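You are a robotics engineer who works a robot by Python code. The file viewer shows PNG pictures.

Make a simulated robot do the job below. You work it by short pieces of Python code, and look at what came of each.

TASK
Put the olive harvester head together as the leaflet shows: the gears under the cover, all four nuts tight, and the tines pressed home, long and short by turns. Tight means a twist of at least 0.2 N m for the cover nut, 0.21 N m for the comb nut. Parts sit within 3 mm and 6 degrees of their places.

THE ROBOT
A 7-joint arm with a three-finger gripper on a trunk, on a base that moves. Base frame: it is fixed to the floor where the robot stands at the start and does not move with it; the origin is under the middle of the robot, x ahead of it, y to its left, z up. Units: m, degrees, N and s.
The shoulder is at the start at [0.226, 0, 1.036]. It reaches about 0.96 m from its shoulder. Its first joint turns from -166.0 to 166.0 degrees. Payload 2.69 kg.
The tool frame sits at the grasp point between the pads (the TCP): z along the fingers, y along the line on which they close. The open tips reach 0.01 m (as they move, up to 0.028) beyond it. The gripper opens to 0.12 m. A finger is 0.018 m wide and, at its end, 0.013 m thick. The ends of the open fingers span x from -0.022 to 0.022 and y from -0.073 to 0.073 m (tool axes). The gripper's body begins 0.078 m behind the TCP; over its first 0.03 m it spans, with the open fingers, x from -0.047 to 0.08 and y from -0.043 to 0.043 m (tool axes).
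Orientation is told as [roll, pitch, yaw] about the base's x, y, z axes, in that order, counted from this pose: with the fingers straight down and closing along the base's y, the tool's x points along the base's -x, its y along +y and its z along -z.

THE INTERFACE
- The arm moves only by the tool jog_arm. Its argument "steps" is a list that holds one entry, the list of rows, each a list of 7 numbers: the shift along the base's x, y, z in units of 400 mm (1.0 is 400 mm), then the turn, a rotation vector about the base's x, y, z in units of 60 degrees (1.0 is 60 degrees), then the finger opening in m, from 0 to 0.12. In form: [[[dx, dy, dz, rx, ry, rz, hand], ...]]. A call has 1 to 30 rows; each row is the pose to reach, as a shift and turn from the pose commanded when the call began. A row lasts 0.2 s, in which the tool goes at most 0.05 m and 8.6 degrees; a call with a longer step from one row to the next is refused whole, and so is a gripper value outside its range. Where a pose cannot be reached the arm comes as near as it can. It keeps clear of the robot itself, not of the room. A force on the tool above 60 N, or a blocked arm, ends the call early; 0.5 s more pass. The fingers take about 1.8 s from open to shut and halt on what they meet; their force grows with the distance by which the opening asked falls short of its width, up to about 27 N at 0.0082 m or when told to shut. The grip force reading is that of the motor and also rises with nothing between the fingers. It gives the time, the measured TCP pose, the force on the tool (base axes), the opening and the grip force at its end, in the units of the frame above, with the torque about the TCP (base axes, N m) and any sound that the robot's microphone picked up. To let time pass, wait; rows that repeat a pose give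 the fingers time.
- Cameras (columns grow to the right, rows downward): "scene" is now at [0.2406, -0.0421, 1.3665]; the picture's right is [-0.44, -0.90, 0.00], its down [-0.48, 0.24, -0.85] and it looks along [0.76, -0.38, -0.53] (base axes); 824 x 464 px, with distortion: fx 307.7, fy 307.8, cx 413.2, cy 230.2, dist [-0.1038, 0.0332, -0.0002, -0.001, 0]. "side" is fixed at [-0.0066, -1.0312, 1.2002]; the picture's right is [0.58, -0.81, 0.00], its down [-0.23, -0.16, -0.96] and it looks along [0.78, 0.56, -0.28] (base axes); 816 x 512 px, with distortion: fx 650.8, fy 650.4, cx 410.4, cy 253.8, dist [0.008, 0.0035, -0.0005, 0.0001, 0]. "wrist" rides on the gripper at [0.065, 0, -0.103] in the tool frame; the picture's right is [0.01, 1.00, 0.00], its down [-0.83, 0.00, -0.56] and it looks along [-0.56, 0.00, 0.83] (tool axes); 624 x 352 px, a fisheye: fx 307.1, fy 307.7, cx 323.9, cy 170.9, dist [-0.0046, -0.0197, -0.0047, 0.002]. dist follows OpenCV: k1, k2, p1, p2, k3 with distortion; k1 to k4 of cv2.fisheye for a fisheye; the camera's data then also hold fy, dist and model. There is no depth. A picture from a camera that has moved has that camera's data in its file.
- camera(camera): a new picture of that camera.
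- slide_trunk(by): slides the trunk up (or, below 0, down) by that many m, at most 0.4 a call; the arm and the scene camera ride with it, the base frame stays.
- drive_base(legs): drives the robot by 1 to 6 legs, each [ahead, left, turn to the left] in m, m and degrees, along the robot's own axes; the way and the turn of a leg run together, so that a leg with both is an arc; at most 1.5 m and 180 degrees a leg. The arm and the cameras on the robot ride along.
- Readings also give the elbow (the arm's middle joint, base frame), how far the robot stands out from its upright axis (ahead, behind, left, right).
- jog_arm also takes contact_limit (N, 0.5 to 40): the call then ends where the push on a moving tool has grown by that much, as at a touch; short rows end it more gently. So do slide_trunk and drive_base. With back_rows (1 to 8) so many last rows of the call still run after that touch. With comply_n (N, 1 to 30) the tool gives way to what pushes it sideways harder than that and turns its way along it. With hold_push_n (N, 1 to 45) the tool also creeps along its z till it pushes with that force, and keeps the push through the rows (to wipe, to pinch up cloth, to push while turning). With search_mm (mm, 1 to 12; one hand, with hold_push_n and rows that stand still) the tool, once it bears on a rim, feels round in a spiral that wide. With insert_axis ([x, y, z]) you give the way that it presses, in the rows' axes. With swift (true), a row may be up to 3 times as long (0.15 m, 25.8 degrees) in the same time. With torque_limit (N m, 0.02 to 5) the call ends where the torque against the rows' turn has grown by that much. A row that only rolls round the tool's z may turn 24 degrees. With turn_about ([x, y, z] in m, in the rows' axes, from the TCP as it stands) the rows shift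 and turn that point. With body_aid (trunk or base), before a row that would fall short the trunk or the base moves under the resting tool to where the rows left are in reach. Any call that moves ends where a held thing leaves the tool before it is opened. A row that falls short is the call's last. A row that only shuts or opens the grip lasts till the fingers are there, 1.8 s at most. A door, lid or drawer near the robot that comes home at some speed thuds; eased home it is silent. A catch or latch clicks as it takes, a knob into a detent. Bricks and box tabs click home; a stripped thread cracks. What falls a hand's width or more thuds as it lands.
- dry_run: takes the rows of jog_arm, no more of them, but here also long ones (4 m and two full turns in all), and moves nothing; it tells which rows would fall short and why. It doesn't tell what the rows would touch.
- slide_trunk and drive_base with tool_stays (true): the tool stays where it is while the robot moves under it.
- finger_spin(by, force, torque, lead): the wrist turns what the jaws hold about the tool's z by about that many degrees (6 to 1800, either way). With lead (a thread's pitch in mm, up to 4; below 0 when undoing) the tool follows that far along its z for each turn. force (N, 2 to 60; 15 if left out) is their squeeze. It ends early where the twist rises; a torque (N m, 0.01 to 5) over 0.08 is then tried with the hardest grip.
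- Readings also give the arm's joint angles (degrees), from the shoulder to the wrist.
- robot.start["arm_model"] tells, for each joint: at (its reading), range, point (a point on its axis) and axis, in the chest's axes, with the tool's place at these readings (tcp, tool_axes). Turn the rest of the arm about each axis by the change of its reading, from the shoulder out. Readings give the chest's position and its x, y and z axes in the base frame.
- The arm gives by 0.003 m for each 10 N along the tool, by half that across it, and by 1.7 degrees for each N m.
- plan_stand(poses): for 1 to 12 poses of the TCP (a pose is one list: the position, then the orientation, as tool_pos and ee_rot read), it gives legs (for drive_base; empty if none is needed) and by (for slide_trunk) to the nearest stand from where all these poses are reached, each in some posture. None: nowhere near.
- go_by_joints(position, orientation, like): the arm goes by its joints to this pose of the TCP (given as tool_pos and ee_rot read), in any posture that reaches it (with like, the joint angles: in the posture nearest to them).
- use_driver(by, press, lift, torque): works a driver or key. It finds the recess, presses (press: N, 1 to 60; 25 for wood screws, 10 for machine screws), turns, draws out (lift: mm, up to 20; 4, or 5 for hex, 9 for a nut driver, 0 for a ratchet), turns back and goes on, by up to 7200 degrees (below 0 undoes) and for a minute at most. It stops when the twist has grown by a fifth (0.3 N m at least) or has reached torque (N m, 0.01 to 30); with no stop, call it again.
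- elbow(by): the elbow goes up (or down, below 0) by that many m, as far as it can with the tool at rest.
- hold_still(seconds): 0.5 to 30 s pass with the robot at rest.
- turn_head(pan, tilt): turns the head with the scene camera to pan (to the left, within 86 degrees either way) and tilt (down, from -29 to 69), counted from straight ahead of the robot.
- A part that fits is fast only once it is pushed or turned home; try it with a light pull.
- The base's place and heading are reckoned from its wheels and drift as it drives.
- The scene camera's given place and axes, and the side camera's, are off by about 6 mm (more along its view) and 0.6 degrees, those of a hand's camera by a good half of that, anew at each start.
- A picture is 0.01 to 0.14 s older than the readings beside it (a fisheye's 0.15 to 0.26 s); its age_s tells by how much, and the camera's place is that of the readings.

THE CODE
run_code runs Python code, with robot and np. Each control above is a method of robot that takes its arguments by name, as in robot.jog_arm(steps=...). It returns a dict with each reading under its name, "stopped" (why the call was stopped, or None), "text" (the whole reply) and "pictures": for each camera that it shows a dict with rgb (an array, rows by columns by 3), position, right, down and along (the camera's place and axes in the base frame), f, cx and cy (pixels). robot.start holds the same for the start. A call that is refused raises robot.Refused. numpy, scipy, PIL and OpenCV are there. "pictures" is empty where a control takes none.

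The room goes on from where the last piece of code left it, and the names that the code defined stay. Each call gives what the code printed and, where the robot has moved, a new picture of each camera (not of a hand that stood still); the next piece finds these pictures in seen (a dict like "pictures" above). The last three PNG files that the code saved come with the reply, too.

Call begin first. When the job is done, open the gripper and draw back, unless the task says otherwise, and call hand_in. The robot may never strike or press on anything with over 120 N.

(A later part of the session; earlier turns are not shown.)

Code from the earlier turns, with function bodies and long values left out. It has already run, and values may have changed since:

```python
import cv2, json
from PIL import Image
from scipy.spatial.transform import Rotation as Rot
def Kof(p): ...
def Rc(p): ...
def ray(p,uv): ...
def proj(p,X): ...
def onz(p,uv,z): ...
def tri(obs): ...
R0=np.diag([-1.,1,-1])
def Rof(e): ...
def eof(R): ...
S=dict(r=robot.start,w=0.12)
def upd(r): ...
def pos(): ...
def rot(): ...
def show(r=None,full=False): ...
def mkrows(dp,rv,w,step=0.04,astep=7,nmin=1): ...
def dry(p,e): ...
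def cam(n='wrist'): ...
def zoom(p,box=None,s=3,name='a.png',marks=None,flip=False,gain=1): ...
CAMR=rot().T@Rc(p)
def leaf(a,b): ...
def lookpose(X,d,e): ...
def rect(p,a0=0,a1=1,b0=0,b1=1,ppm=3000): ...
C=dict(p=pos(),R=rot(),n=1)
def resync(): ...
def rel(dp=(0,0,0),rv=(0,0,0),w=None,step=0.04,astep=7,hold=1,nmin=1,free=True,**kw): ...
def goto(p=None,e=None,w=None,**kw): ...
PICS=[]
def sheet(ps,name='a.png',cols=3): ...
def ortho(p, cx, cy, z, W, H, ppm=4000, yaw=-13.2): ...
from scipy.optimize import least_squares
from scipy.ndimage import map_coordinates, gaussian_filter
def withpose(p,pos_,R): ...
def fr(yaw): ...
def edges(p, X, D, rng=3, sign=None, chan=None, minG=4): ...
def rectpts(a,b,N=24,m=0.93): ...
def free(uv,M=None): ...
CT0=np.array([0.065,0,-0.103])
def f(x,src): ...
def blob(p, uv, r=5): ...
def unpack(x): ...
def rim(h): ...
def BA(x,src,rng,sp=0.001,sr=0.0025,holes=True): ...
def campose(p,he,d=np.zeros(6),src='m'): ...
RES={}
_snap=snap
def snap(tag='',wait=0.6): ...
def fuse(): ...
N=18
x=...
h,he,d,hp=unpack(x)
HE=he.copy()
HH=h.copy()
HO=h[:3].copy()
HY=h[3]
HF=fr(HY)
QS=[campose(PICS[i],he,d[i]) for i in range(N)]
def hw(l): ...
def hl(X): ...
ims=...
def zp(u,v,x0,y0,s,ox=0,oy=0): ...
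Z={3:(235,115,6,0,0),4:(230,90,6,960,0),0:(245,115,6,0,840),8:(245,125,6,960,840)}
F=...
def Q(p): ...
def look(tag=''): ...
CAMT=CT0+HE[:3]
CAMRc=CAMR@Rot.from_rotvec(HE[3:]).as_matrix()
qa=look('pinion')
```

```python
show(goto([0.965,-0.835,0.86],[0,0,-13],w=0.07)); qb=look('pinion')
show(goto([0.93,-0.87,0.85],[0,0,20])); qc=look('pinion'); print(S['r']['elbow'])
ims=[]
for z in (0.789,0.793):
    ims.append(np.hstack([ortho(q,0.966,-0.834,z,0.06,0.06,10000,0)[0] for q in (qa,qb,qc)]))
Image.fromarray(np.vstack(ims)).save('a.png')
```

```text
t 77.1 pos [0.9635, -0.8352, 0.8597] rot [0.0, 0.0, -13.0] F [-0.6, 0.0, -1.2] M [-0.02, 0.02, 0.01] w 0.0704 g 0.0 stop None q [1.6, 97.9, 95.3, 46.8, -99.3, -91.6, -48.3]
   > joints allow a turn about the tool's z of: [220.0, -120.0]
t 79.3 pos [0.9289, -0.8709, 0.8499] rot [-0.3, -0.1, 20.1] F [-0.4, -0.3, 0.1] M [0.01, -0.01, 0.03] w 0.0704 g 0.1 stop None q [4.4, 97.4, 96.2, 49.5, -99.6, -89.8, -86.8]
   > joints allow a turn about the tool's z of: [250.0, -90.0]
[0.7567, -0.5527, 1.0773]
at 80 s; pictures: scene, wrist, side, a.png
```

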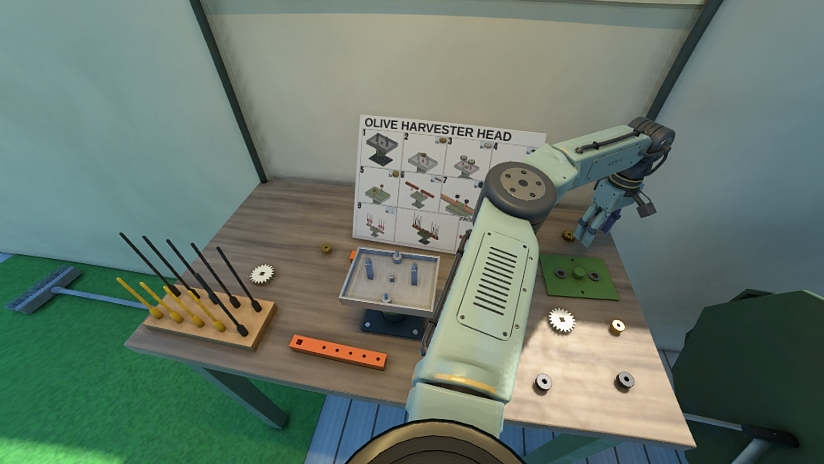

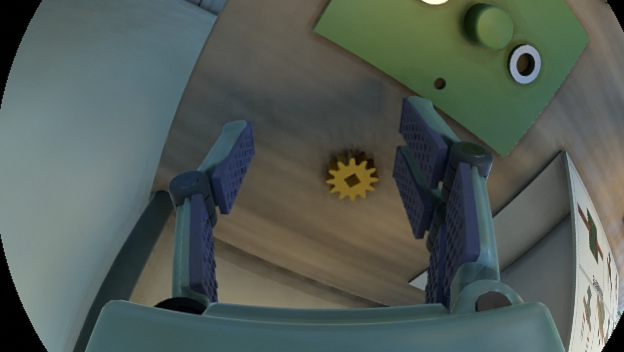

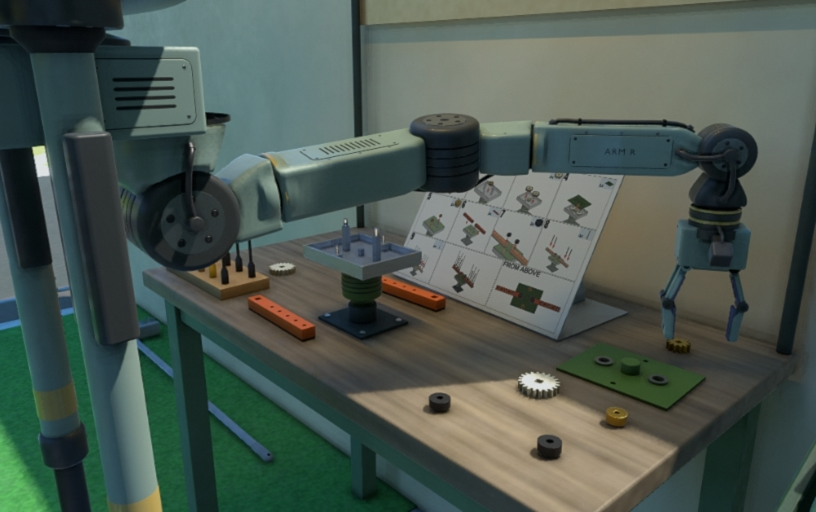

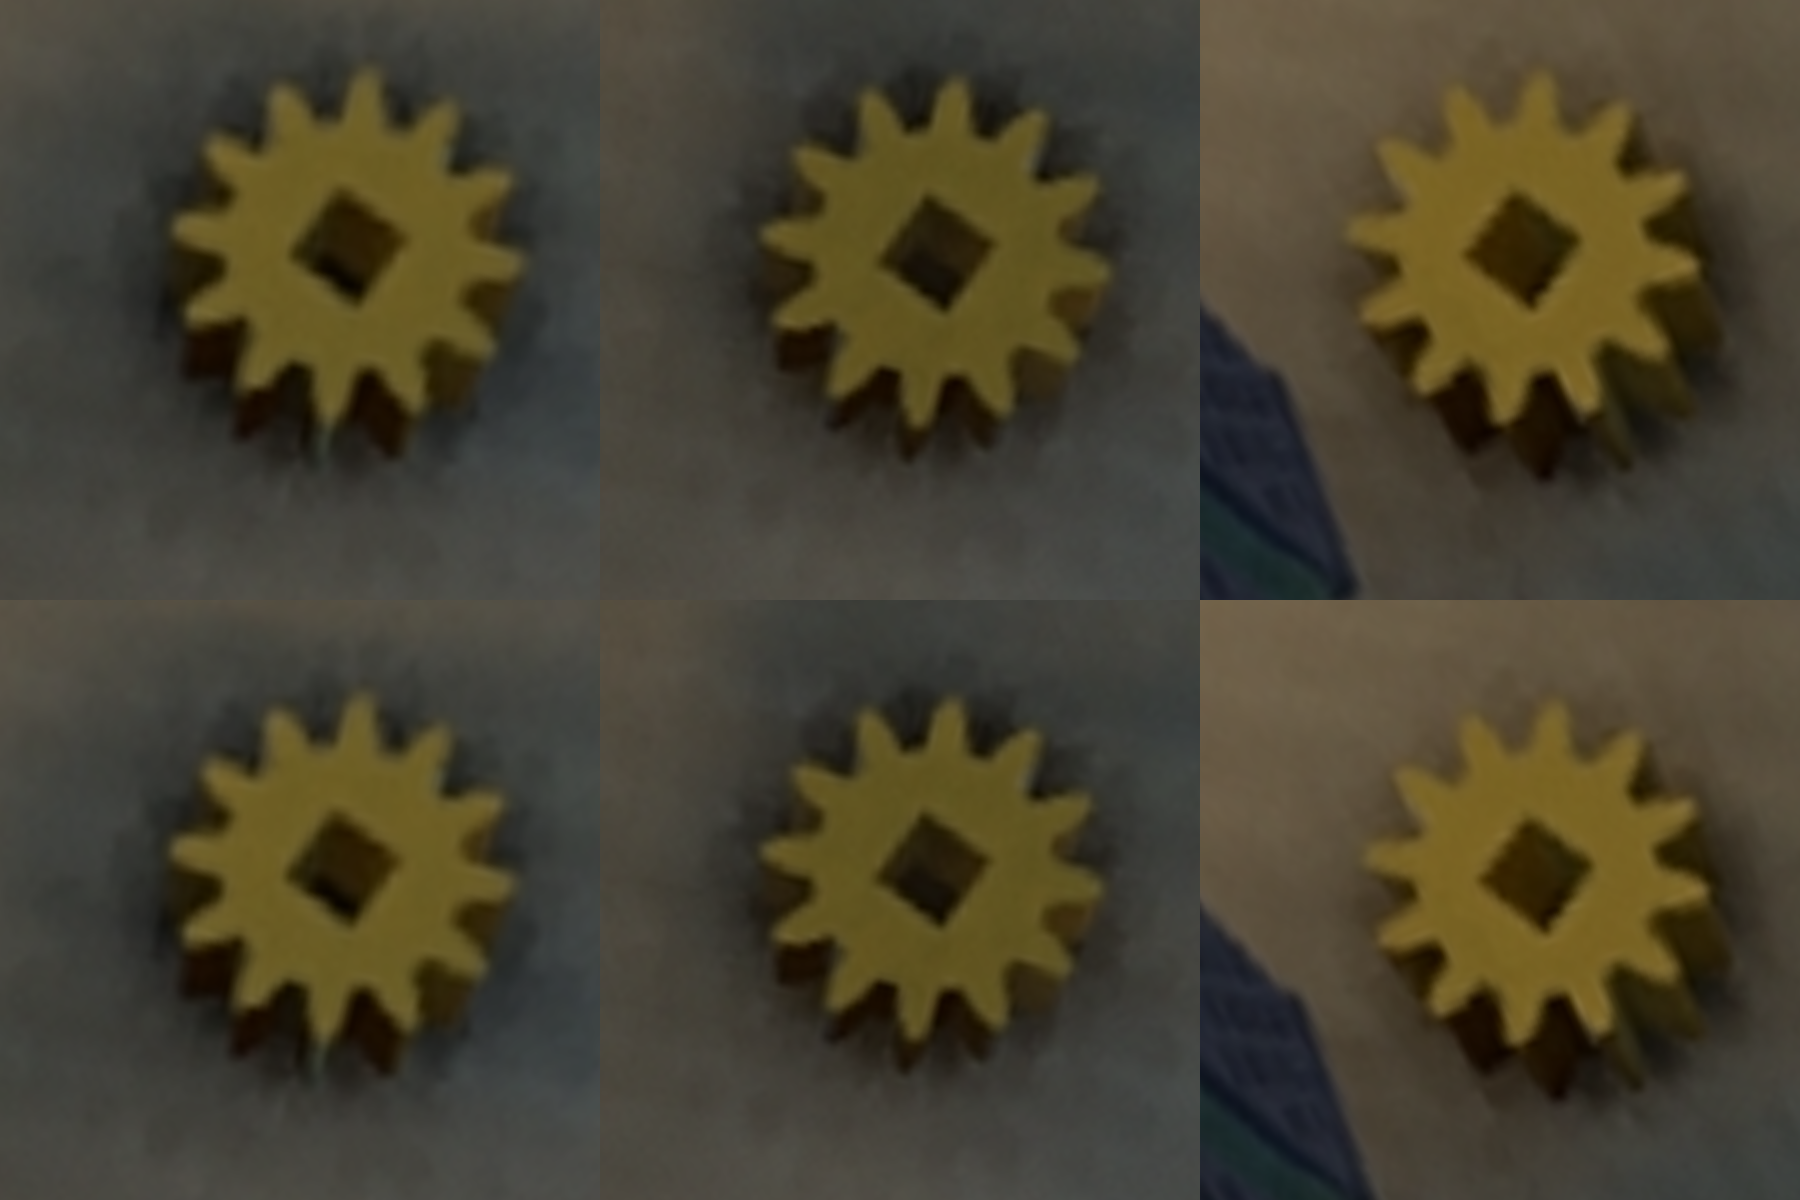

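```python
show(goto([0.9,-0.82,0.9],-13))
show(goto([0.74,-0.575,0.86],-13,w=0.06))
TOUCH={}
for w in (0.06,0.04,0.02,0.004):
    goto([0.74,-0.575,0.825],-13,w=w,hold=4)
    r=rel((0,0,-0.03),step=0.002,contact_limit=3); show(r)
    p=snap('touch');show()
    TOUCH[w]=(p['tp'][2],p['gp'][2],S['r']['contact_force'][2],p)
    goto([0.74,-0.575,0.825],-13)
print({k:v[:3] for k,v in TOUCH.items()})
sheet([v[3] for v in TOUCH.values()],cols=2)
```

```text
t 81.5 pos [0.9009, -0.8202, 0.9012] rot [-0.2, 0.0, -13.1] F [-0.4, 0.0, 0.3] M [0.02, -0.04, 0.01] w 0.0704 g 0.1 stop None q [-7.5, 101.3, 90.7, 68.7, -101.0, -93.2, -61.5]
   > joints allow a turn about the tool's z of: [230.0, -110.0]
t 83.7 pos [0.736, -0.5755, 0.8616] rot [-0.2, -0.1, -13.1] F [0.5, 1.1, 0.0] M [-0.01, 0.01, 0.0] w 0.0603 g 0.2 stop None q [-53.0, 102.1, 84.6, 132.0, -102.6, -85.6, -79.2]
   > joints allow a turn about the tool's z of: [250.0, -100.0]
t 87.5 pos [0.7406, -0.5735, 0.8067] rot [0.1, 0.0, -13.1] F [0.9, -0.3, 0.1] M [-0.03, 0.0, -0.03] w 0.0603 g 0.1 stop stopped in row 11: the force on the tool changed by as much as was asked; the commanded pose now lies on the row's line, as far along as the tool got q [-51.9, 99.2, 92.5, 132.1, -95.2, -82.0, -79.7]
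   > joints allow a turn about the tool's z of: [250.0, -90.0]
   > stopped in row 11: the force on the tool changed by as much as was asked; the commanded pose now lies on the row's line, as far along as the tool got
t 88.1 pos [0.7406, -0.5735, 0.8067] rot [0.1, 0.0, -13.1] F [-0.3, 0.0, 0.4] M [0.02, -0.02, 0.02] w 0.0603 g 0.1 stop None q [-51.9, 99.2, 92.5, 132.2, -95.2, -82.0, -79.7]
   > mean force: [0.19, 0.17, 0.68]
t 92.9 pos [0.7398, -0.577, 0.8097] rot [0.1, 0.0, -13.1] F [-0.3, 0.0, 1.0] M [-0.02, -0.01, 0.01] w 0.0404 g 0.0 stop stopped in row 11: the force on the tool changed by as much as was asked; the commanded pose now lies on the row's line, as far along as the tool got q [-51.6, 98.9, 92.1, 132.2, -95.2, -82.5, -80.1]
   > joints allow a turn about the tool's z of: [250.0, -90.0]
   > stopped in row 11: the force on the tool changed by as much as was asked; the commanded pose now lies on the row's line, as far along as the tool got
t 93.5 pos [0.7398, -0.577, 0.8097] rot [0.1, 0.0, -13.1] F [-0.1, 0.4, 0.5] M [-0.03, 0.01, 0.01] w 0.0404 g 0.1 stop None q [-51.6, 98.9, 92.1, 132.2, -95.2, -82.5, -80.1]
   > mean force: [-0.16, 0.22, 0.39]
t 98.3 pos [0.7398, -0.5749, 0.8093] rot [-0.2, 0.0, -12.9] F [0.3, 0.6, 0.4] M [0.01, 0.02, -0.02] w 0.0203 g 0.1 stop stopped in row 10: the force on the tool changed by as much as was asked; the commanded pose now lies on the row's line, as far along as the tool got q [-52.2, 98.4, 91.9, 132.5, -94.9, -82.8, -80.2]
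   > joints allow a turn about the tool's z of: [250.0, -90.0]
   > stopped in row 10: the force on the tool changed by as much as was asked; the commanded pose now lies on the row's line, as far along as the tool got
t 98.9 pos [0.7405, -0.5746, 0.8079] rot [-0.2, 0.0, -12.9] F [-0.4, 0.3, 0.2] M [0.01, -0.03, 0.0] w 0.0203 g 0.1 stop None q [-52.3, 98.3, 91.9, 132.4, -94.9, -82.8, -80.0]
   > mean force: [0.26, 0.07, 0.21]
t 103.9 pos [0.7393, -0.574, 0.8064] rot [-0.2, 0.0, -12.9] F [-0.3, 0.1, 1.3] M [0.05, 0.0, 0.02] w 0.0049 g 0.0 stop stopped in row 11: the force on the tool changed by as much as was asked; the commanded pose now lies on the row's line, as far along as the tool got q [-52.3, 97.8, 91.9, 132.6, -94.4, -83.1, -80.3]
   > joints allow a turn about the tool's z of: [250.0, -90.0]
   > stopped in row 11: the force on the tool changed by as much as was asked; the commanded pose now lies on the row's line, as far along as the tool got
t 104.5 pos [0.7393, -0.574, 0.8064] rot [-0.2, 0.0, -12.9] F [0.9, 1.0, 0.4] M [0.01, 0.04, -0.04] w 0.0049 g 0.1 stop None q [-52.3, 97.8, 91.9, 132.6, -94.4, -83.1, -80.3]
   > mean force: [0.4, -0.04, 0.34]
{0.06: (np.float64(0.8067), np.float64(0.808246340059171), 0.4), 0.04: (np.float64(0.8097), np.float64(0.8077239013751365), 0.5), 0.02: (np.float64(0.8079), np.float64(0.8077262834092475), 0.2), 0.004: (np.float64(0.8064), np.float64(0.8069611826155114), 0.4)}
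at 105 s; pictures: scene, wrist, side, a.png
```

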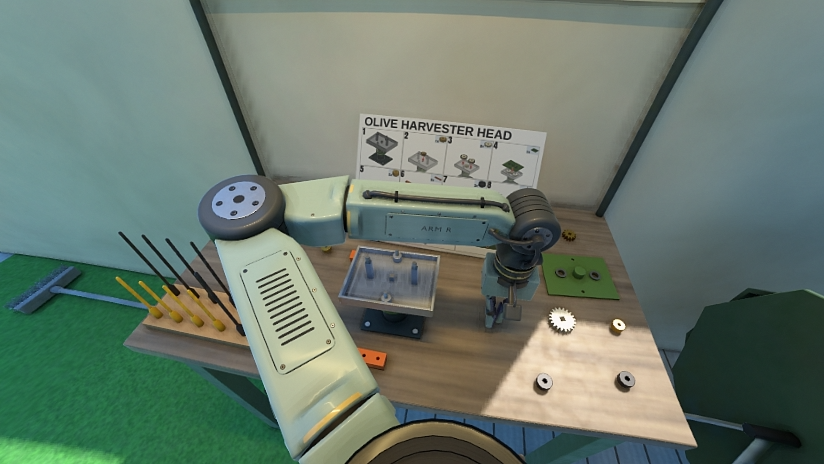

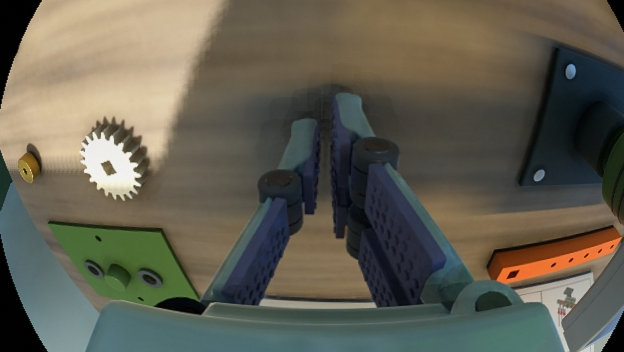

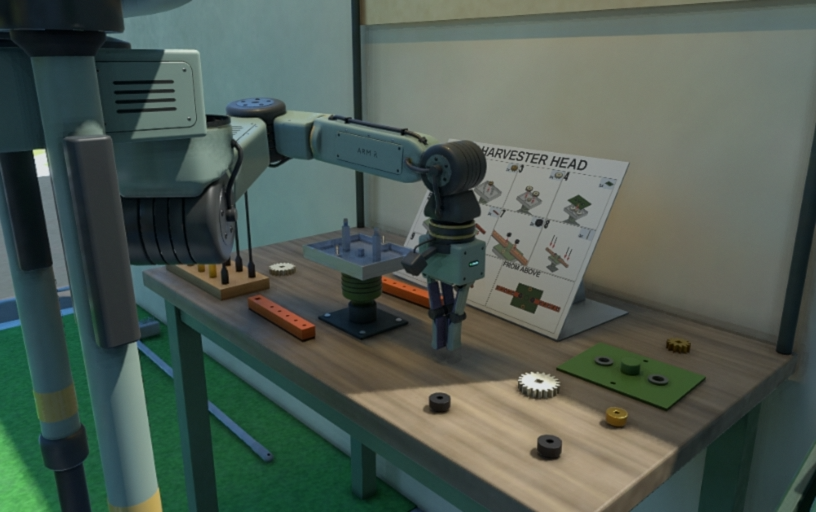

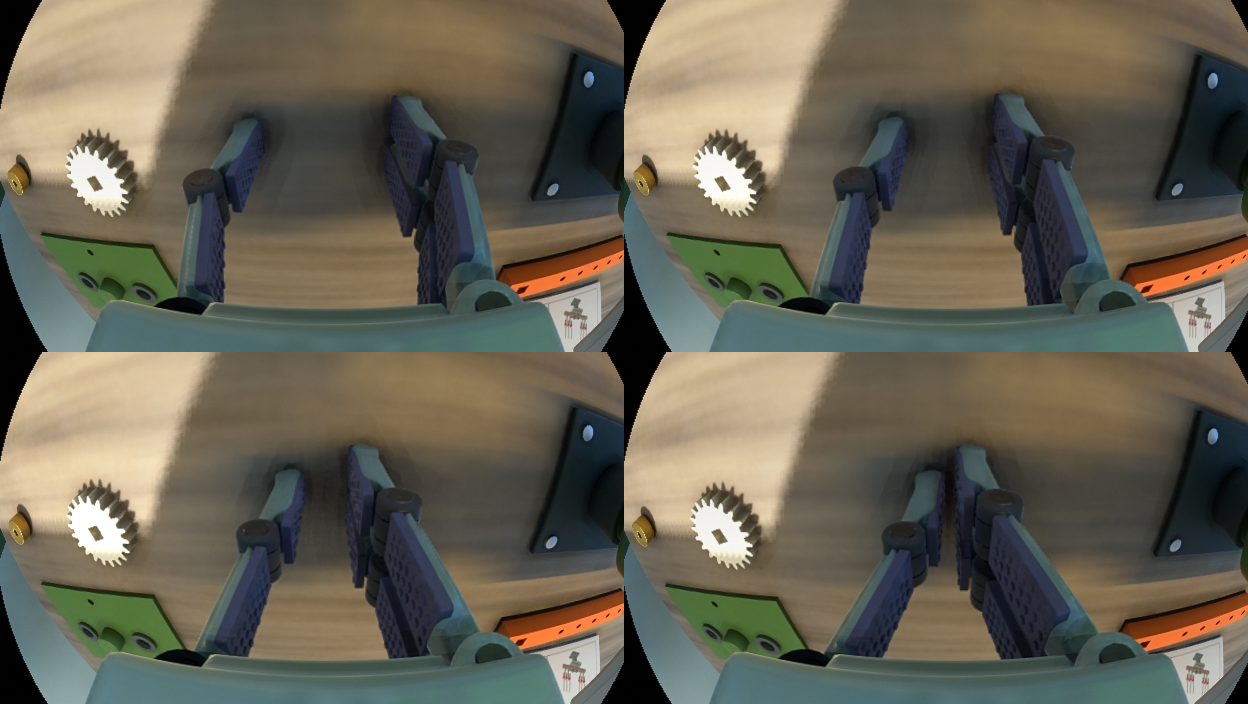

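```python
def sweep(qs,cx,cy,W,H,zs):
    out=[]
    for z in zs:
        ims=[]
        for q in qs:
            a=ortho(q,cx,cy,z,W,H,1000)[0].astype(np.float32).mean(2);a=gaussian_filter(a,1)-gaussian_filter(a,6);a=a[6:-6,6:-6];a/=a.std();ims.append(a)
        out.append(np.mean([np.mean(ims[i]*ims[j]) for i in range(len(ims)) for j in range(i)]))
    return np.round(out,2)
zs=np.arange(0.776,0.7921,0.001);print(zs)
print(sweep([QS[i] for i in (2,3,4,5,6)],0.70,-0.56,0.07,0.1,zs))
print(sweep([QS[i] for i in (0,1,7,13,14,15,16)],0.86,-0.18,0.06,0.07,zs))
p=TOUCH[0.04][3]
for dz in (0,0.002,0.004):
    q=campose(p,HE+[0,0,dz,0,0,0]);pts=q['P']+np.array([[0.009,-0.0202,0.028],[-0.009,-0.0202,0.028],[0.022,0.0202,0.028],[-0.022,0.0202,0.028]])@q['R'].T
    print(dz,proj(q,pts).round(1).tolist())
q=Q(p);zoom(q,(220,80,460,250),7,marks=proj(q,q['P']+np.array([[0.009,-0.0202,0.028],[-0.009,-0.0202,0.028],[0.022,0.0202,0.028],[-0.022,0.0202,0.028]])@q['R'].T),gain=1.5)
```

```text
[0.776 0.777 0.778 0.779 0.78  0.781 0.782 0.783 0.784 0.785 0.786 0.787 0.788 0.789 0.79  0.791 0.792]
[0.87 0.89 0.91 0.92 0.92 0.93 0.92 0.92 0.9  0.89 0.87 0.84 0.82 0.8  0.77 0.74 0.71]
[0.4  0.4  0.41 0.41 0.41 0.41 0.4  0.39 0.38 0.37 0.36 0.35 0.33 0.32 0.3  0.28 0.26]
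0 [[282.8, 117.9], [285.0, 150.3], [368.5, 93.0], [362.4, 171.9]]
0.002 [[282.3, 119.6], [284.5, 152.3], [369.1, 94.4], [362.8, 174.1]]
0.004 [[281.8, 121.4], [284.1, 154.3], [369.6, 95.9], [363.2, 176.2]]
at 105 s; pictures: a.png
```

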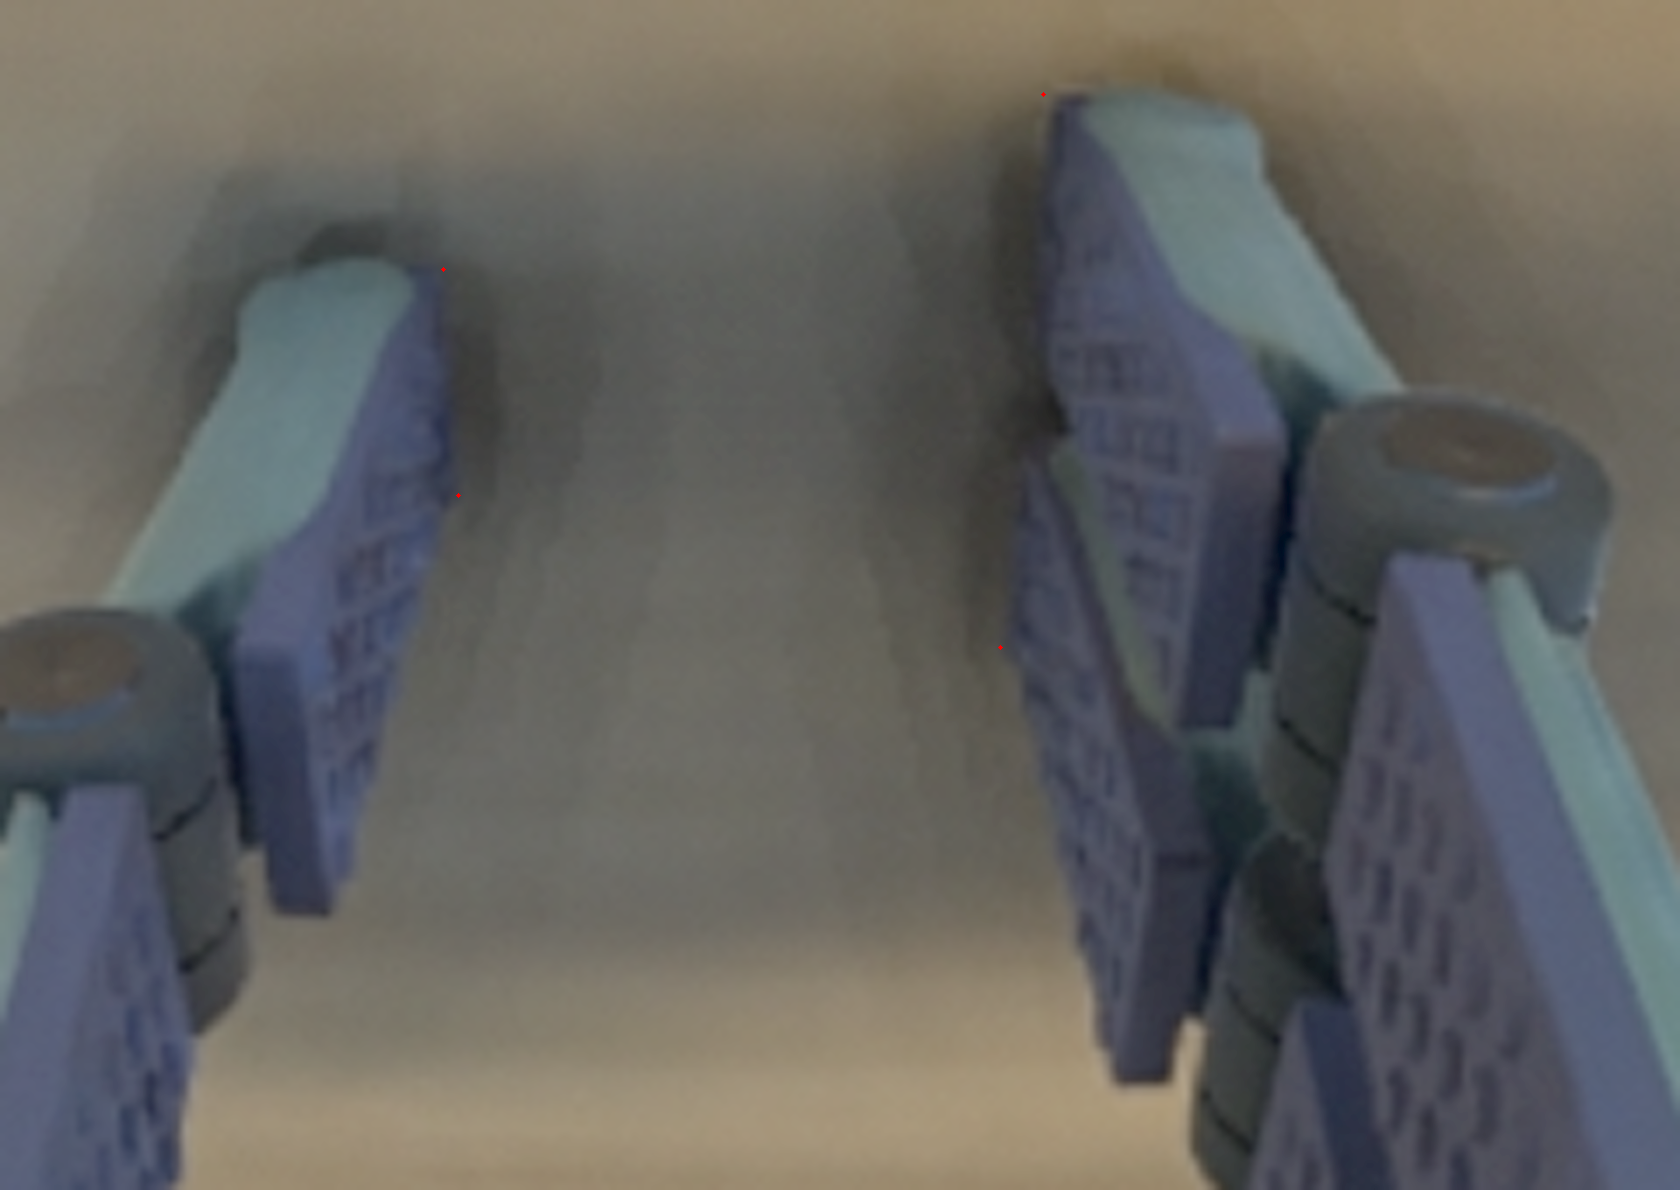

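```python
ZT=0.7805; EXT=0.0277
def seg(a,b,n,m=0.15):
    a=np.array(a,float);b=np.array(b,float);s=np.linspace(m,1-m,n)[:,None];d=(b-a)/np.linalg.norm(b-a)
    return a+s*(b-a),np.tile(d,(n,1))
def cat(L): return np.concatenate([l[0] for l in L]),np.concatenate([l[1] for l in L])
def poly(P,n=4,m=0.2):
    P=[list(p)+[0] if len(p)==2 else p for p in P]
    return cat([seg(P[i],P[(i+1)%len(P)],n,m) for i in range(len(P))])
def sq(a,b=None,c=(0,0),n=4,m=0.2):
    b=a if b is None else b
    return poly([(c[0]+a,c[1]-b),(c[0]+a,c[1]+b),(c[0]-a,c[1]+b),(c[0]-a,c[1]-b)],n,m)
def circ(r,c=(0,0),n=24,z=0):
    a=np.arange(n)*2*np.pi/n
    return np.c_[c[0]+r*np.cos(a),c[1]+r*np.sin(a),0*a+z],np.c_[-np.sin(a),np.cos(a),0*a]
def gearshape(N,r0,r1,a0,a1,hole,ph=0):
    L=[]
    for k in range(N):
        F=fr(ph+360*k/N)
        for a,b in (((r0,-a0,0),(r1,-a1,0)),((r1,a1,0),(r0,a0,0))):
            L.append(seg(F@a,F@b,3,0.25))
    X,D=sq(hole);L.append((X,-D))
    return cat(L)
def fitshape(qs,shape,x0,free_=(0,1,3),rngs=(2.5,1.5,1.2,1.0),mask=None,sign=None,chan=None,extra=(),minG=3,prior=None,tilt=False):
    # x = x,y,z,yaw,(extra...) ; shape(extra)->(X,D)
    x=np.r_[np.array(x0,float),extra];idx=list(free_)
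    def pts(x):
        X,D=shape(*x[4:]) if callable(shape) else shape
        F=fr(x[3]);return X@F.T+x[:3],D@F.T
    for rng in rngs:
        X,D=pts(x);obs=[]
        for q in qs:
            m,n,ok=edges(q,X,D,rng,sign,chan,minG)
            if mask is not None: ok&=mask(q,m)
            obs.append((m,n,ok))
        def f(v):
            y=x.copy();y[idx]=v;X,_=pts(y)
            return np.concatenate([((proj(q,X)-m)*n).sum(1)[ok] for q,(m,n,ok) in zip(qs,obs)])
        sc_=np.array([0.001,0.001,0.001,1]+[0.001]*(len(x)-4))[idx]
        s=least_squares(f,x[idx],loss='soft_l1',f_scale=0.3,x_scale=sc_);x[idx]=s.x
    return x,dict(n=len(s.fun),tot=len(X)*len(qs),med=float(np.median(abs(s.fun)).round(2)),X=pts(x)[0])
def overlay(qs,X,name='a.png',s=8,pad=12,gain=1.3):
    ims=[]
    for q in qs:
        uv=proj(q,X);c=(uv.min(0)+uv.max(0))/2;hw_=(uv.max(0)-uv.min(0)).max()/2+pad
        im=zoom(q,(c[0]-hw_,c[1]-hw_,c[0]+hw_,c[1]+hw_),s,name,marks=uv,gain=gain)
        k=min(700,1900//len(qs))/max(im.shape[:2]);im=cv2.resize(im,None,fx=k,fy=k,interpolation=cv2.INTER_AREA);ims.append(im)
    H=max(i.shape[0] for i in ims);Image.fromarray(np.hstack([np.pad(i,((0,H-i.shape[0]),(0,0),(0,0))) for i in ims])).save(name)
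pin=lambda a0=0.0023,a1=0.0009,hole=0.0043: gearshape(12,0.0125,0.0172,a0,a1,hole)
for q in (qa,qb,qc):
    x,i=fitshape([q],pin,[0.969,-0.8378,0.791,-36.5],(0,1,3,4,5,6),extra=(0.0023,0.0009,0.0043),sign=-1,chan=(0.5,0.5,0));print(x,i['n'],i['tot'],i['med'])
overlay([qc],i['X'])
```

```text
[  0.9702  -0.8385   0.791  -36.4412   0.0022   0.0012   0.0042] 88 88 0.09
[  0.9699  -0.8375   0.791  -36.3931   0.0023   0.001    0.0042] 88 88 0.11
[  0.9698  -0.8369   0.791  -36.3292   0.0022   0.0011   0.0042] 88 88 0.09
at 105 s; pictures: a.png
```

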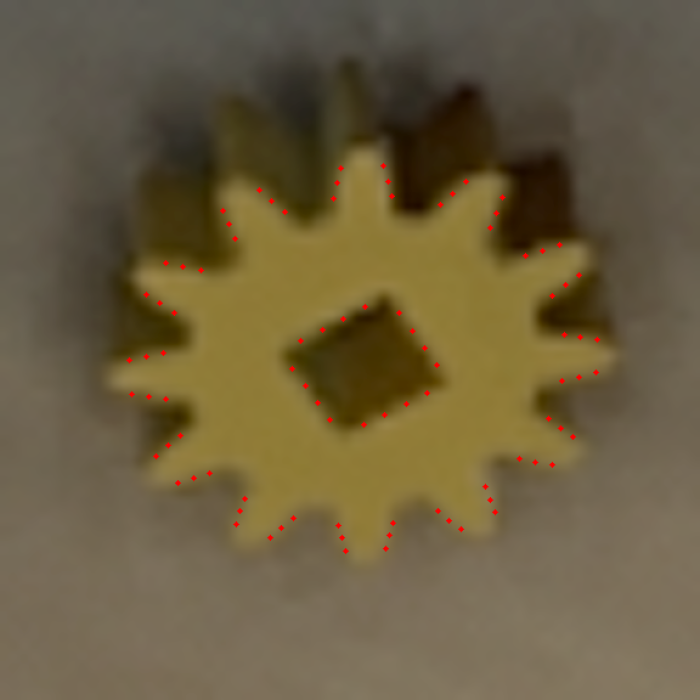

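```python
def HQ(p): return withpose(p,R0@CAMT,R0@CAMRc)   # camera in the hand frame (x ahead, y left, z up, origin TCP)
PIN=gearshape(12,0.0125,0.0172,0.0022,0.0011,0.0042)
show(goto([0.74,-0.575,0.88],-13,w=0.052))
show(goto([0.9,-0.8,0.88],-25))
show(goto([0.970,-0.8375,0.835],-36.4))
q=look('pin')
x,i=fitshape([q],PIN,[0.970,-0.8375,0.791,-36.4],sign=-1,chan=(0.5,0.5,0),rngs=(3,2,1.2,1));print(x,i['n'],i['med'],'rel',(x[:3]-q['P'])*1000,eof(q['R']),S['r']['elbow'])
overlay([q],i['X'])
```

```text
t 106.1 pos [0.7399, -0.5739, 0.8815] rot [0.3, -0.2, -13.3] F [-0.6, 0.6, -0.1] M [0.01, 0.0, -0.01] w 0.0519 g 0.0 stop None q [-53.2, 102.7, 80.8, 130.7, -105.3, -88.7, -78.3]
   > joints allow a turn about the tool's z of: [250.0, -100.0]
t 108.1 pos [0.9006, -0.7992, 0.8824] rot [0.3, 0.3, -24.9] F [0.9, 0.1, 0.3] M [-0.01, -0.01, -0.03] w 0.0519 g 0.1 stop None q [-10.8, 100.2, 90.6, 72.9, -100.0, -92.8, -50.5]
   > joints allow a turn about the tool's z of: [220.0, -120.0]
t 109.3 pos [0.9697, -0.8373, 0.8323] rot [-0.1, -0.1, -36.3] F [-0.1, -1.4, 0.4] M [0.02, 0.0, -0.03] w 0.0519 g 0.0 stop None q [2.5, 94.1, 92.3, 44.5, -94.5, -91.4, -23.8]
   > joints allow a turn about the tool's z of: [190.0, -150.0]
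[  0.9699  -0.8379   0.791  -36.3652] 88 0.13 rel [ -0.8214  -0.2016 -42.363 ] [  0.0261  -0.1555 -36.2842] [0.7629, -0.5424, 1.0563]
at 110 s; pictures: scene, wrist, side, a.png
```

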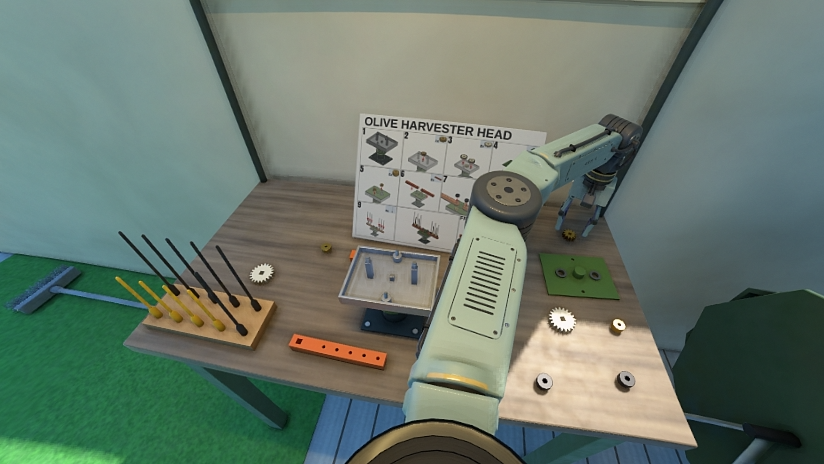

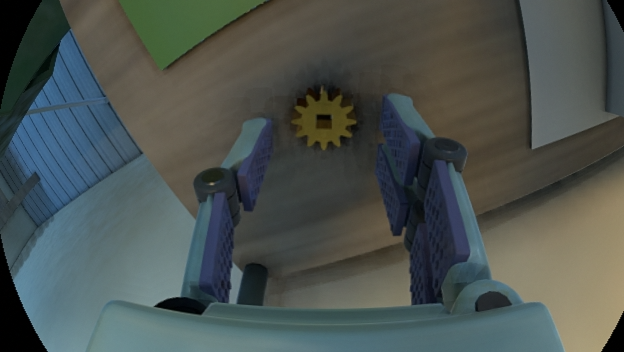

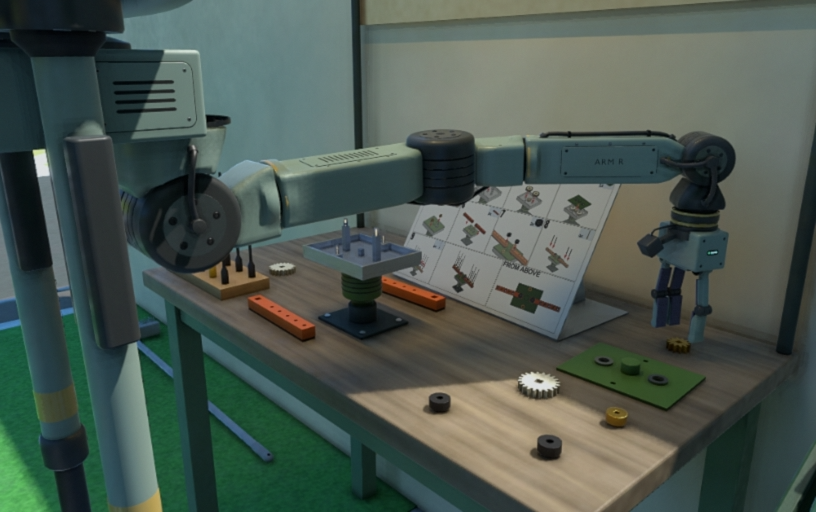

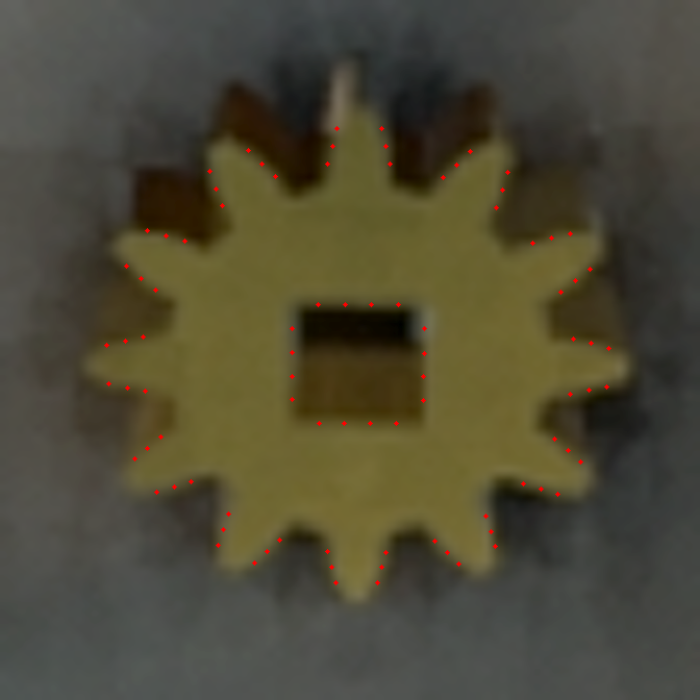

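```python
def grip(w,n=3):
    S['w']=w
    return upd(robot.jog_arm(steps=[[[0,0,0,0,0,0,float(w)]]*n]))
d=x[:3]-q['P']; d[2]=0.810-q['P'][2]
show(rel(d,step=0.008,w=0.048))
q=look('pin');x,i=fitshape([q],PIN,x,sign=-1,chan=(0.5,0.5,0),rngs=(3,2,1.2,1));print(x,i['n'],i['med'],'rel',(x[:3]-q['P'])*1000,q['P'])
show(grip(0.036));show(grip(0.025))
p=snap('pin')
xh,i=fitshape([HQ(p)],PIN,[0,0,-0.019,0],(0,1,2,3),sign=-1,chan=(0.5,0.5,0),rngs=(4,2,1.2,1));print(xh*[1000,1000,1000,1],i['n'],i['med'])
show(rel((0,0,0.05),step=0.015))
p=snap('pin')
xh,i=fitshape([HQ(p)],PIN,xh,(0,1,2,3),sign=-1,chan=(0.5,0.5,0),rngs=(4,2,1.2,1));print(xh*[1000,1000,1000,1],i['n'],i['med'])
overlay([HQ(p)],i['X'],pad=25)
```

```text
t 110.8 pos [0.968, -0.8377, 0.8101] rot [0.0, -0.1, -36.3] F [-0.9, -0.9, -0.1] M [0.0, 0.0, 0.02] w 0.048 g 0.0 stop None q [2.3, 94.3, 95.9, 45.6, -97.2, -88.8, -24.4]
   > joints allow a turn about the tool's z of: [190.0, -150.0]
[  0.97    -0.838    0.791  -36.3351] 88 0.13 rel [  1.2428   0.1685 -20.2045] [ 0.9687 -0.8382  0.8112]
t 112.4 pos [0.9681, -0.8377, 0.8104] rot [0.0, -0.2, -36.3] F [0.0, 1.2, 0.2] M [0.0, -0.01, 0.0] w 0.0358 g 0.0 stop None q [2.3, 94.3, 95.9, 45.6, -97.1, -88.8, -24.4]
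   > mean force: [-0.06, 0.18, 0.03]
   > joints allow a turn about the tool's z of: [190.0, -150.0]
t 113.6 pos [0.9681, -0.8377, 0.8104] rot [0.0, -0.2, -36.3] F [0.3, -0.2, 0.2] M [0.01, 0.01, -0.01] w 0.0323 g 21.6 stop None q [2.3, 94.3, 95.9, 45.6, -97.1, -88.8, -24.4]
   > mean force: [0.06, -0.05, -0.11]
   > joints allow a turn about the tool's z of: [190.0, -150.0]
[  0.8614   1.1458 -20.4586  -0.136 ] 84 0.13
t 115.4 pos [0.971, -0.838, 0.861] rot [0.0, -0.2, -36.3] F [0.0, 0.2, -1.4] M [0.01, -0.02, 0.0] w 0.0323 g 20.4 stop None q [3.1, 97.6, 93.2, 43.3, -97.4, -93.3, -23.3]
   > joints allow a turn about the tool's z of: [190.0, -150.0]
[  1.0017   1.1149 -20.7262  -0.0957] 78 0.17
at 116 s; pictures: scene, wrist, side, a.png
```

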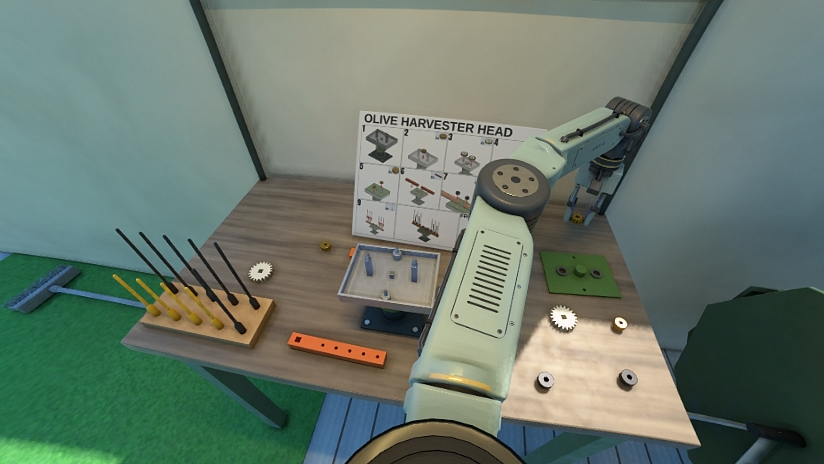

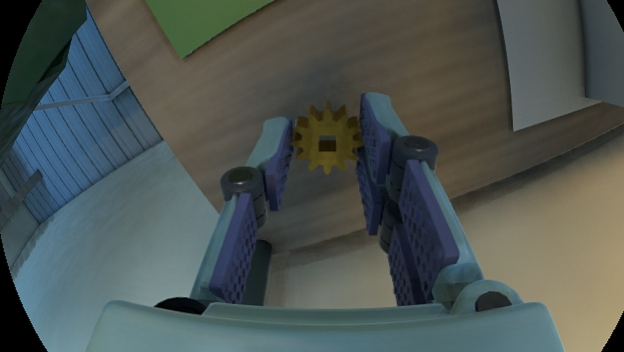

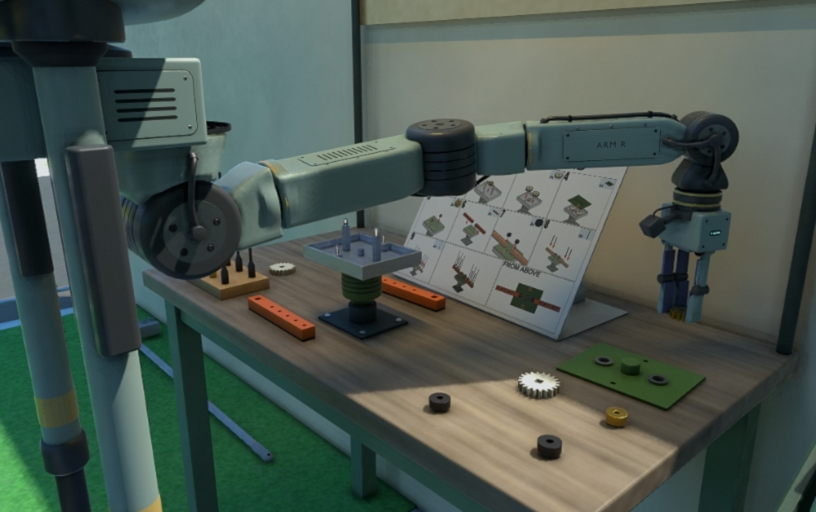

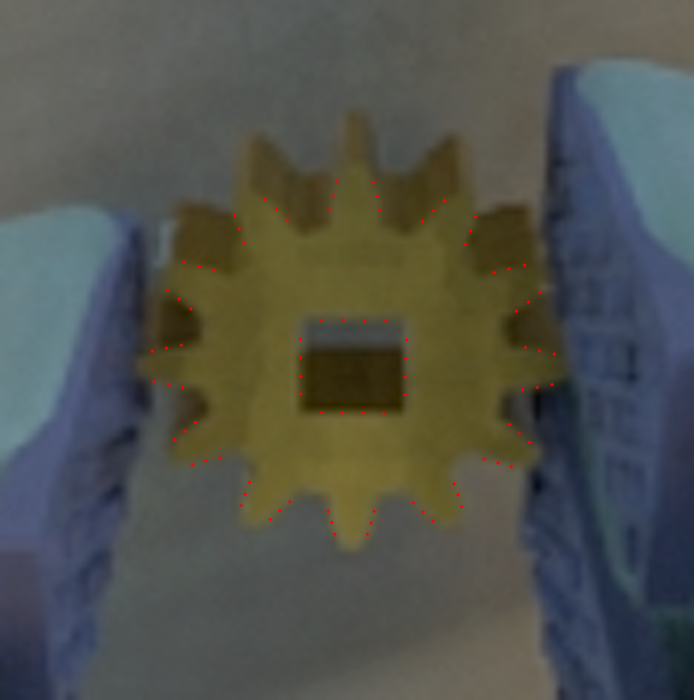

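```python
print(S['r']['trunk travel left (down, up)'])
def trunkup():
    u=S['r']['trunk travel left (down, up)'][1]
    if u>0.004:
        r=upd(robot.slide_trunk(by=float(u),tool_stays=True)); resync(); print('trunk',r['trunk travel left (down, up)'],r['stopped'])
def handmask(p,held=None):
    w=p['w']/2; q=HQ(p); M=np.zeros((352,624),np.uint8)
    ext=0.028 if w<0.036 else 0.028-(w-0.036)/0.024*0.018
    def hull(P,dil=0):
        P=np.array(P,float); uv=proj(q,P); cv2.fillConvexPoly(M,cv2.convexHull(np.round(uv).astype(np.int32)),1)
    for sgn,xs in ((-1,0.0105),(1,0.0235)):
        hull([(x_,sgn*y_,z_) for x_ in (-xs,xs) for y_,z_ in ((w-0.001,-ext-0.001),(w+0.014,-ext-0.001),(w-0.001,0.045-ext),(w+0.022,0.045-ext),(w+0.022,0.056-ext))])
        hull([(x_,sgn*y_,z_) for x_ in (-xs,xs) for y_,z_ in ((w+0.002,0.04-ext),(w+0.022,0.05-ext),(0.016,0.075),(0.045,0.075))])
    if held is not None:
        for P in held: hull(P)
    M[296:]=1
    return cv2.dilate(M,np.ones((5,5),np.uint8))
def cyl(r,z0,z1,c=(0,0)): return np.r_[circ(r,c,z=z0)[0],circ(r,c,z=z1)[0]]
Xo,Do=rectpts(HH[4],HH[5],40);Xi,Di=rectpts(HH[4]-HH[6],HH[5]-HH[6],40);RIM=(np.r_[Xo,Xi],np.r_[Do,Di])
def lochouse(p,held=None,shape=None,x0=None,name=None,rngs=(3,2,1.3,1.0)):
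    q=Q(p);M=handmask(p,held)
    x,i=fitshape([q],RIM if shape is None else shape,np.r_[HO,HY] if x0 is None else x0,(0,1,2,3),rngs=rngs,mask=lambda q,m:free(m,M))
    if name:
        qq=dict(q);qq['rgb']=(q['rgb']*(1-0.3*M[...,None])).astype(np.uint8);zoom(qq,None,3,name,marks=proj(q,i['X']))
    return x,i,q
def h2w(q,l): return q['P']+q['R']@R0@np.array(l,float)
def yawof(q): return eof(q['R'])[2]
XH=xh.copy()
show(goto([0.9,-0.78,1.0],-50)); trunkup()
show(goto([0.79,-0.45,1.02],HY-90))
tgt=hw([0,0,0])-fr(HY-90)@[XH[0],XH[1],0]
show(goto([tgt[0],tgt[1],1.0],HY-90-XH[3]))
held=[cyl(0.018,-0.032,-0.02)]
p=snap('pin');x,i,q=lochouse(p,held,name='a.png');print(x,i['n'],i['med'])
xh,i=fitshape([HQ(p)],PIN,XH,(0,1,2,3),sign=-1,chan=(0.5,0.5,-1),rngs=(2,1.2,1));print(xh*[1000,1000,1000,1],i['n'],i['med'])
print('err',(x[:3]-h2w(q,xh[:3]))*1000,x[3]-90-yawof(q)-xh[3])
```

```text
[-0.603, 0.01]
t 117.7 pos [0.9001, -0.7783, 0.9993] rot [0.3, 0.1, -50.2] F [-0.6, 0.6, 0.0] M [0.0, -0.03, 0.0] w 0.0323 g 20.5 stop None q [-11.6, 109.6, 84.0, 68.2, -106.1, -102.6, -22.3]
   > joints allow a turn about the tool's z of: [190.0, -150.0]
trunk [-0.613, 0.0] None
t 120.9 pos [0.7902, -0.4519, 1.0193] rot [-0.3, -0.1, -102.2] F [-0.2, 0.2, 0.2] M [0.03, -0.01, 0.0] w 0.0323 g 20.4 stop None q [-71.2, 107.6, 64.3, 118.4, -118.6, -102.8, 34.5]
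   > joints allow a turn about the tool's z of: [140.0, -40.0]
t 121.8 pos [0.7773, -0.3802, 1.0006] rot [-0.2, -0.2, -102.1] F [0.0, 0.3, -1.2] M [0.01, 0.0, -0.02] w 0.0323 g 21.2 stop None q [-83.8, 105.6, 64.8, 122.6, -117.5, -101.7, 43.8]
   > joints allow a turn about the tool's z of: [130.0, -30.0]
[  0.7767  -0.3809   0.9082 -12.369 ] 123 0.16
[  2.1134   1.2259 -22.7951  -0.0542] 88 0.17
err [ -1.4134   1.567  -69.8111] -0.20316578410427805
at 122 s; pictures: scene, wrist, side, a.png
```

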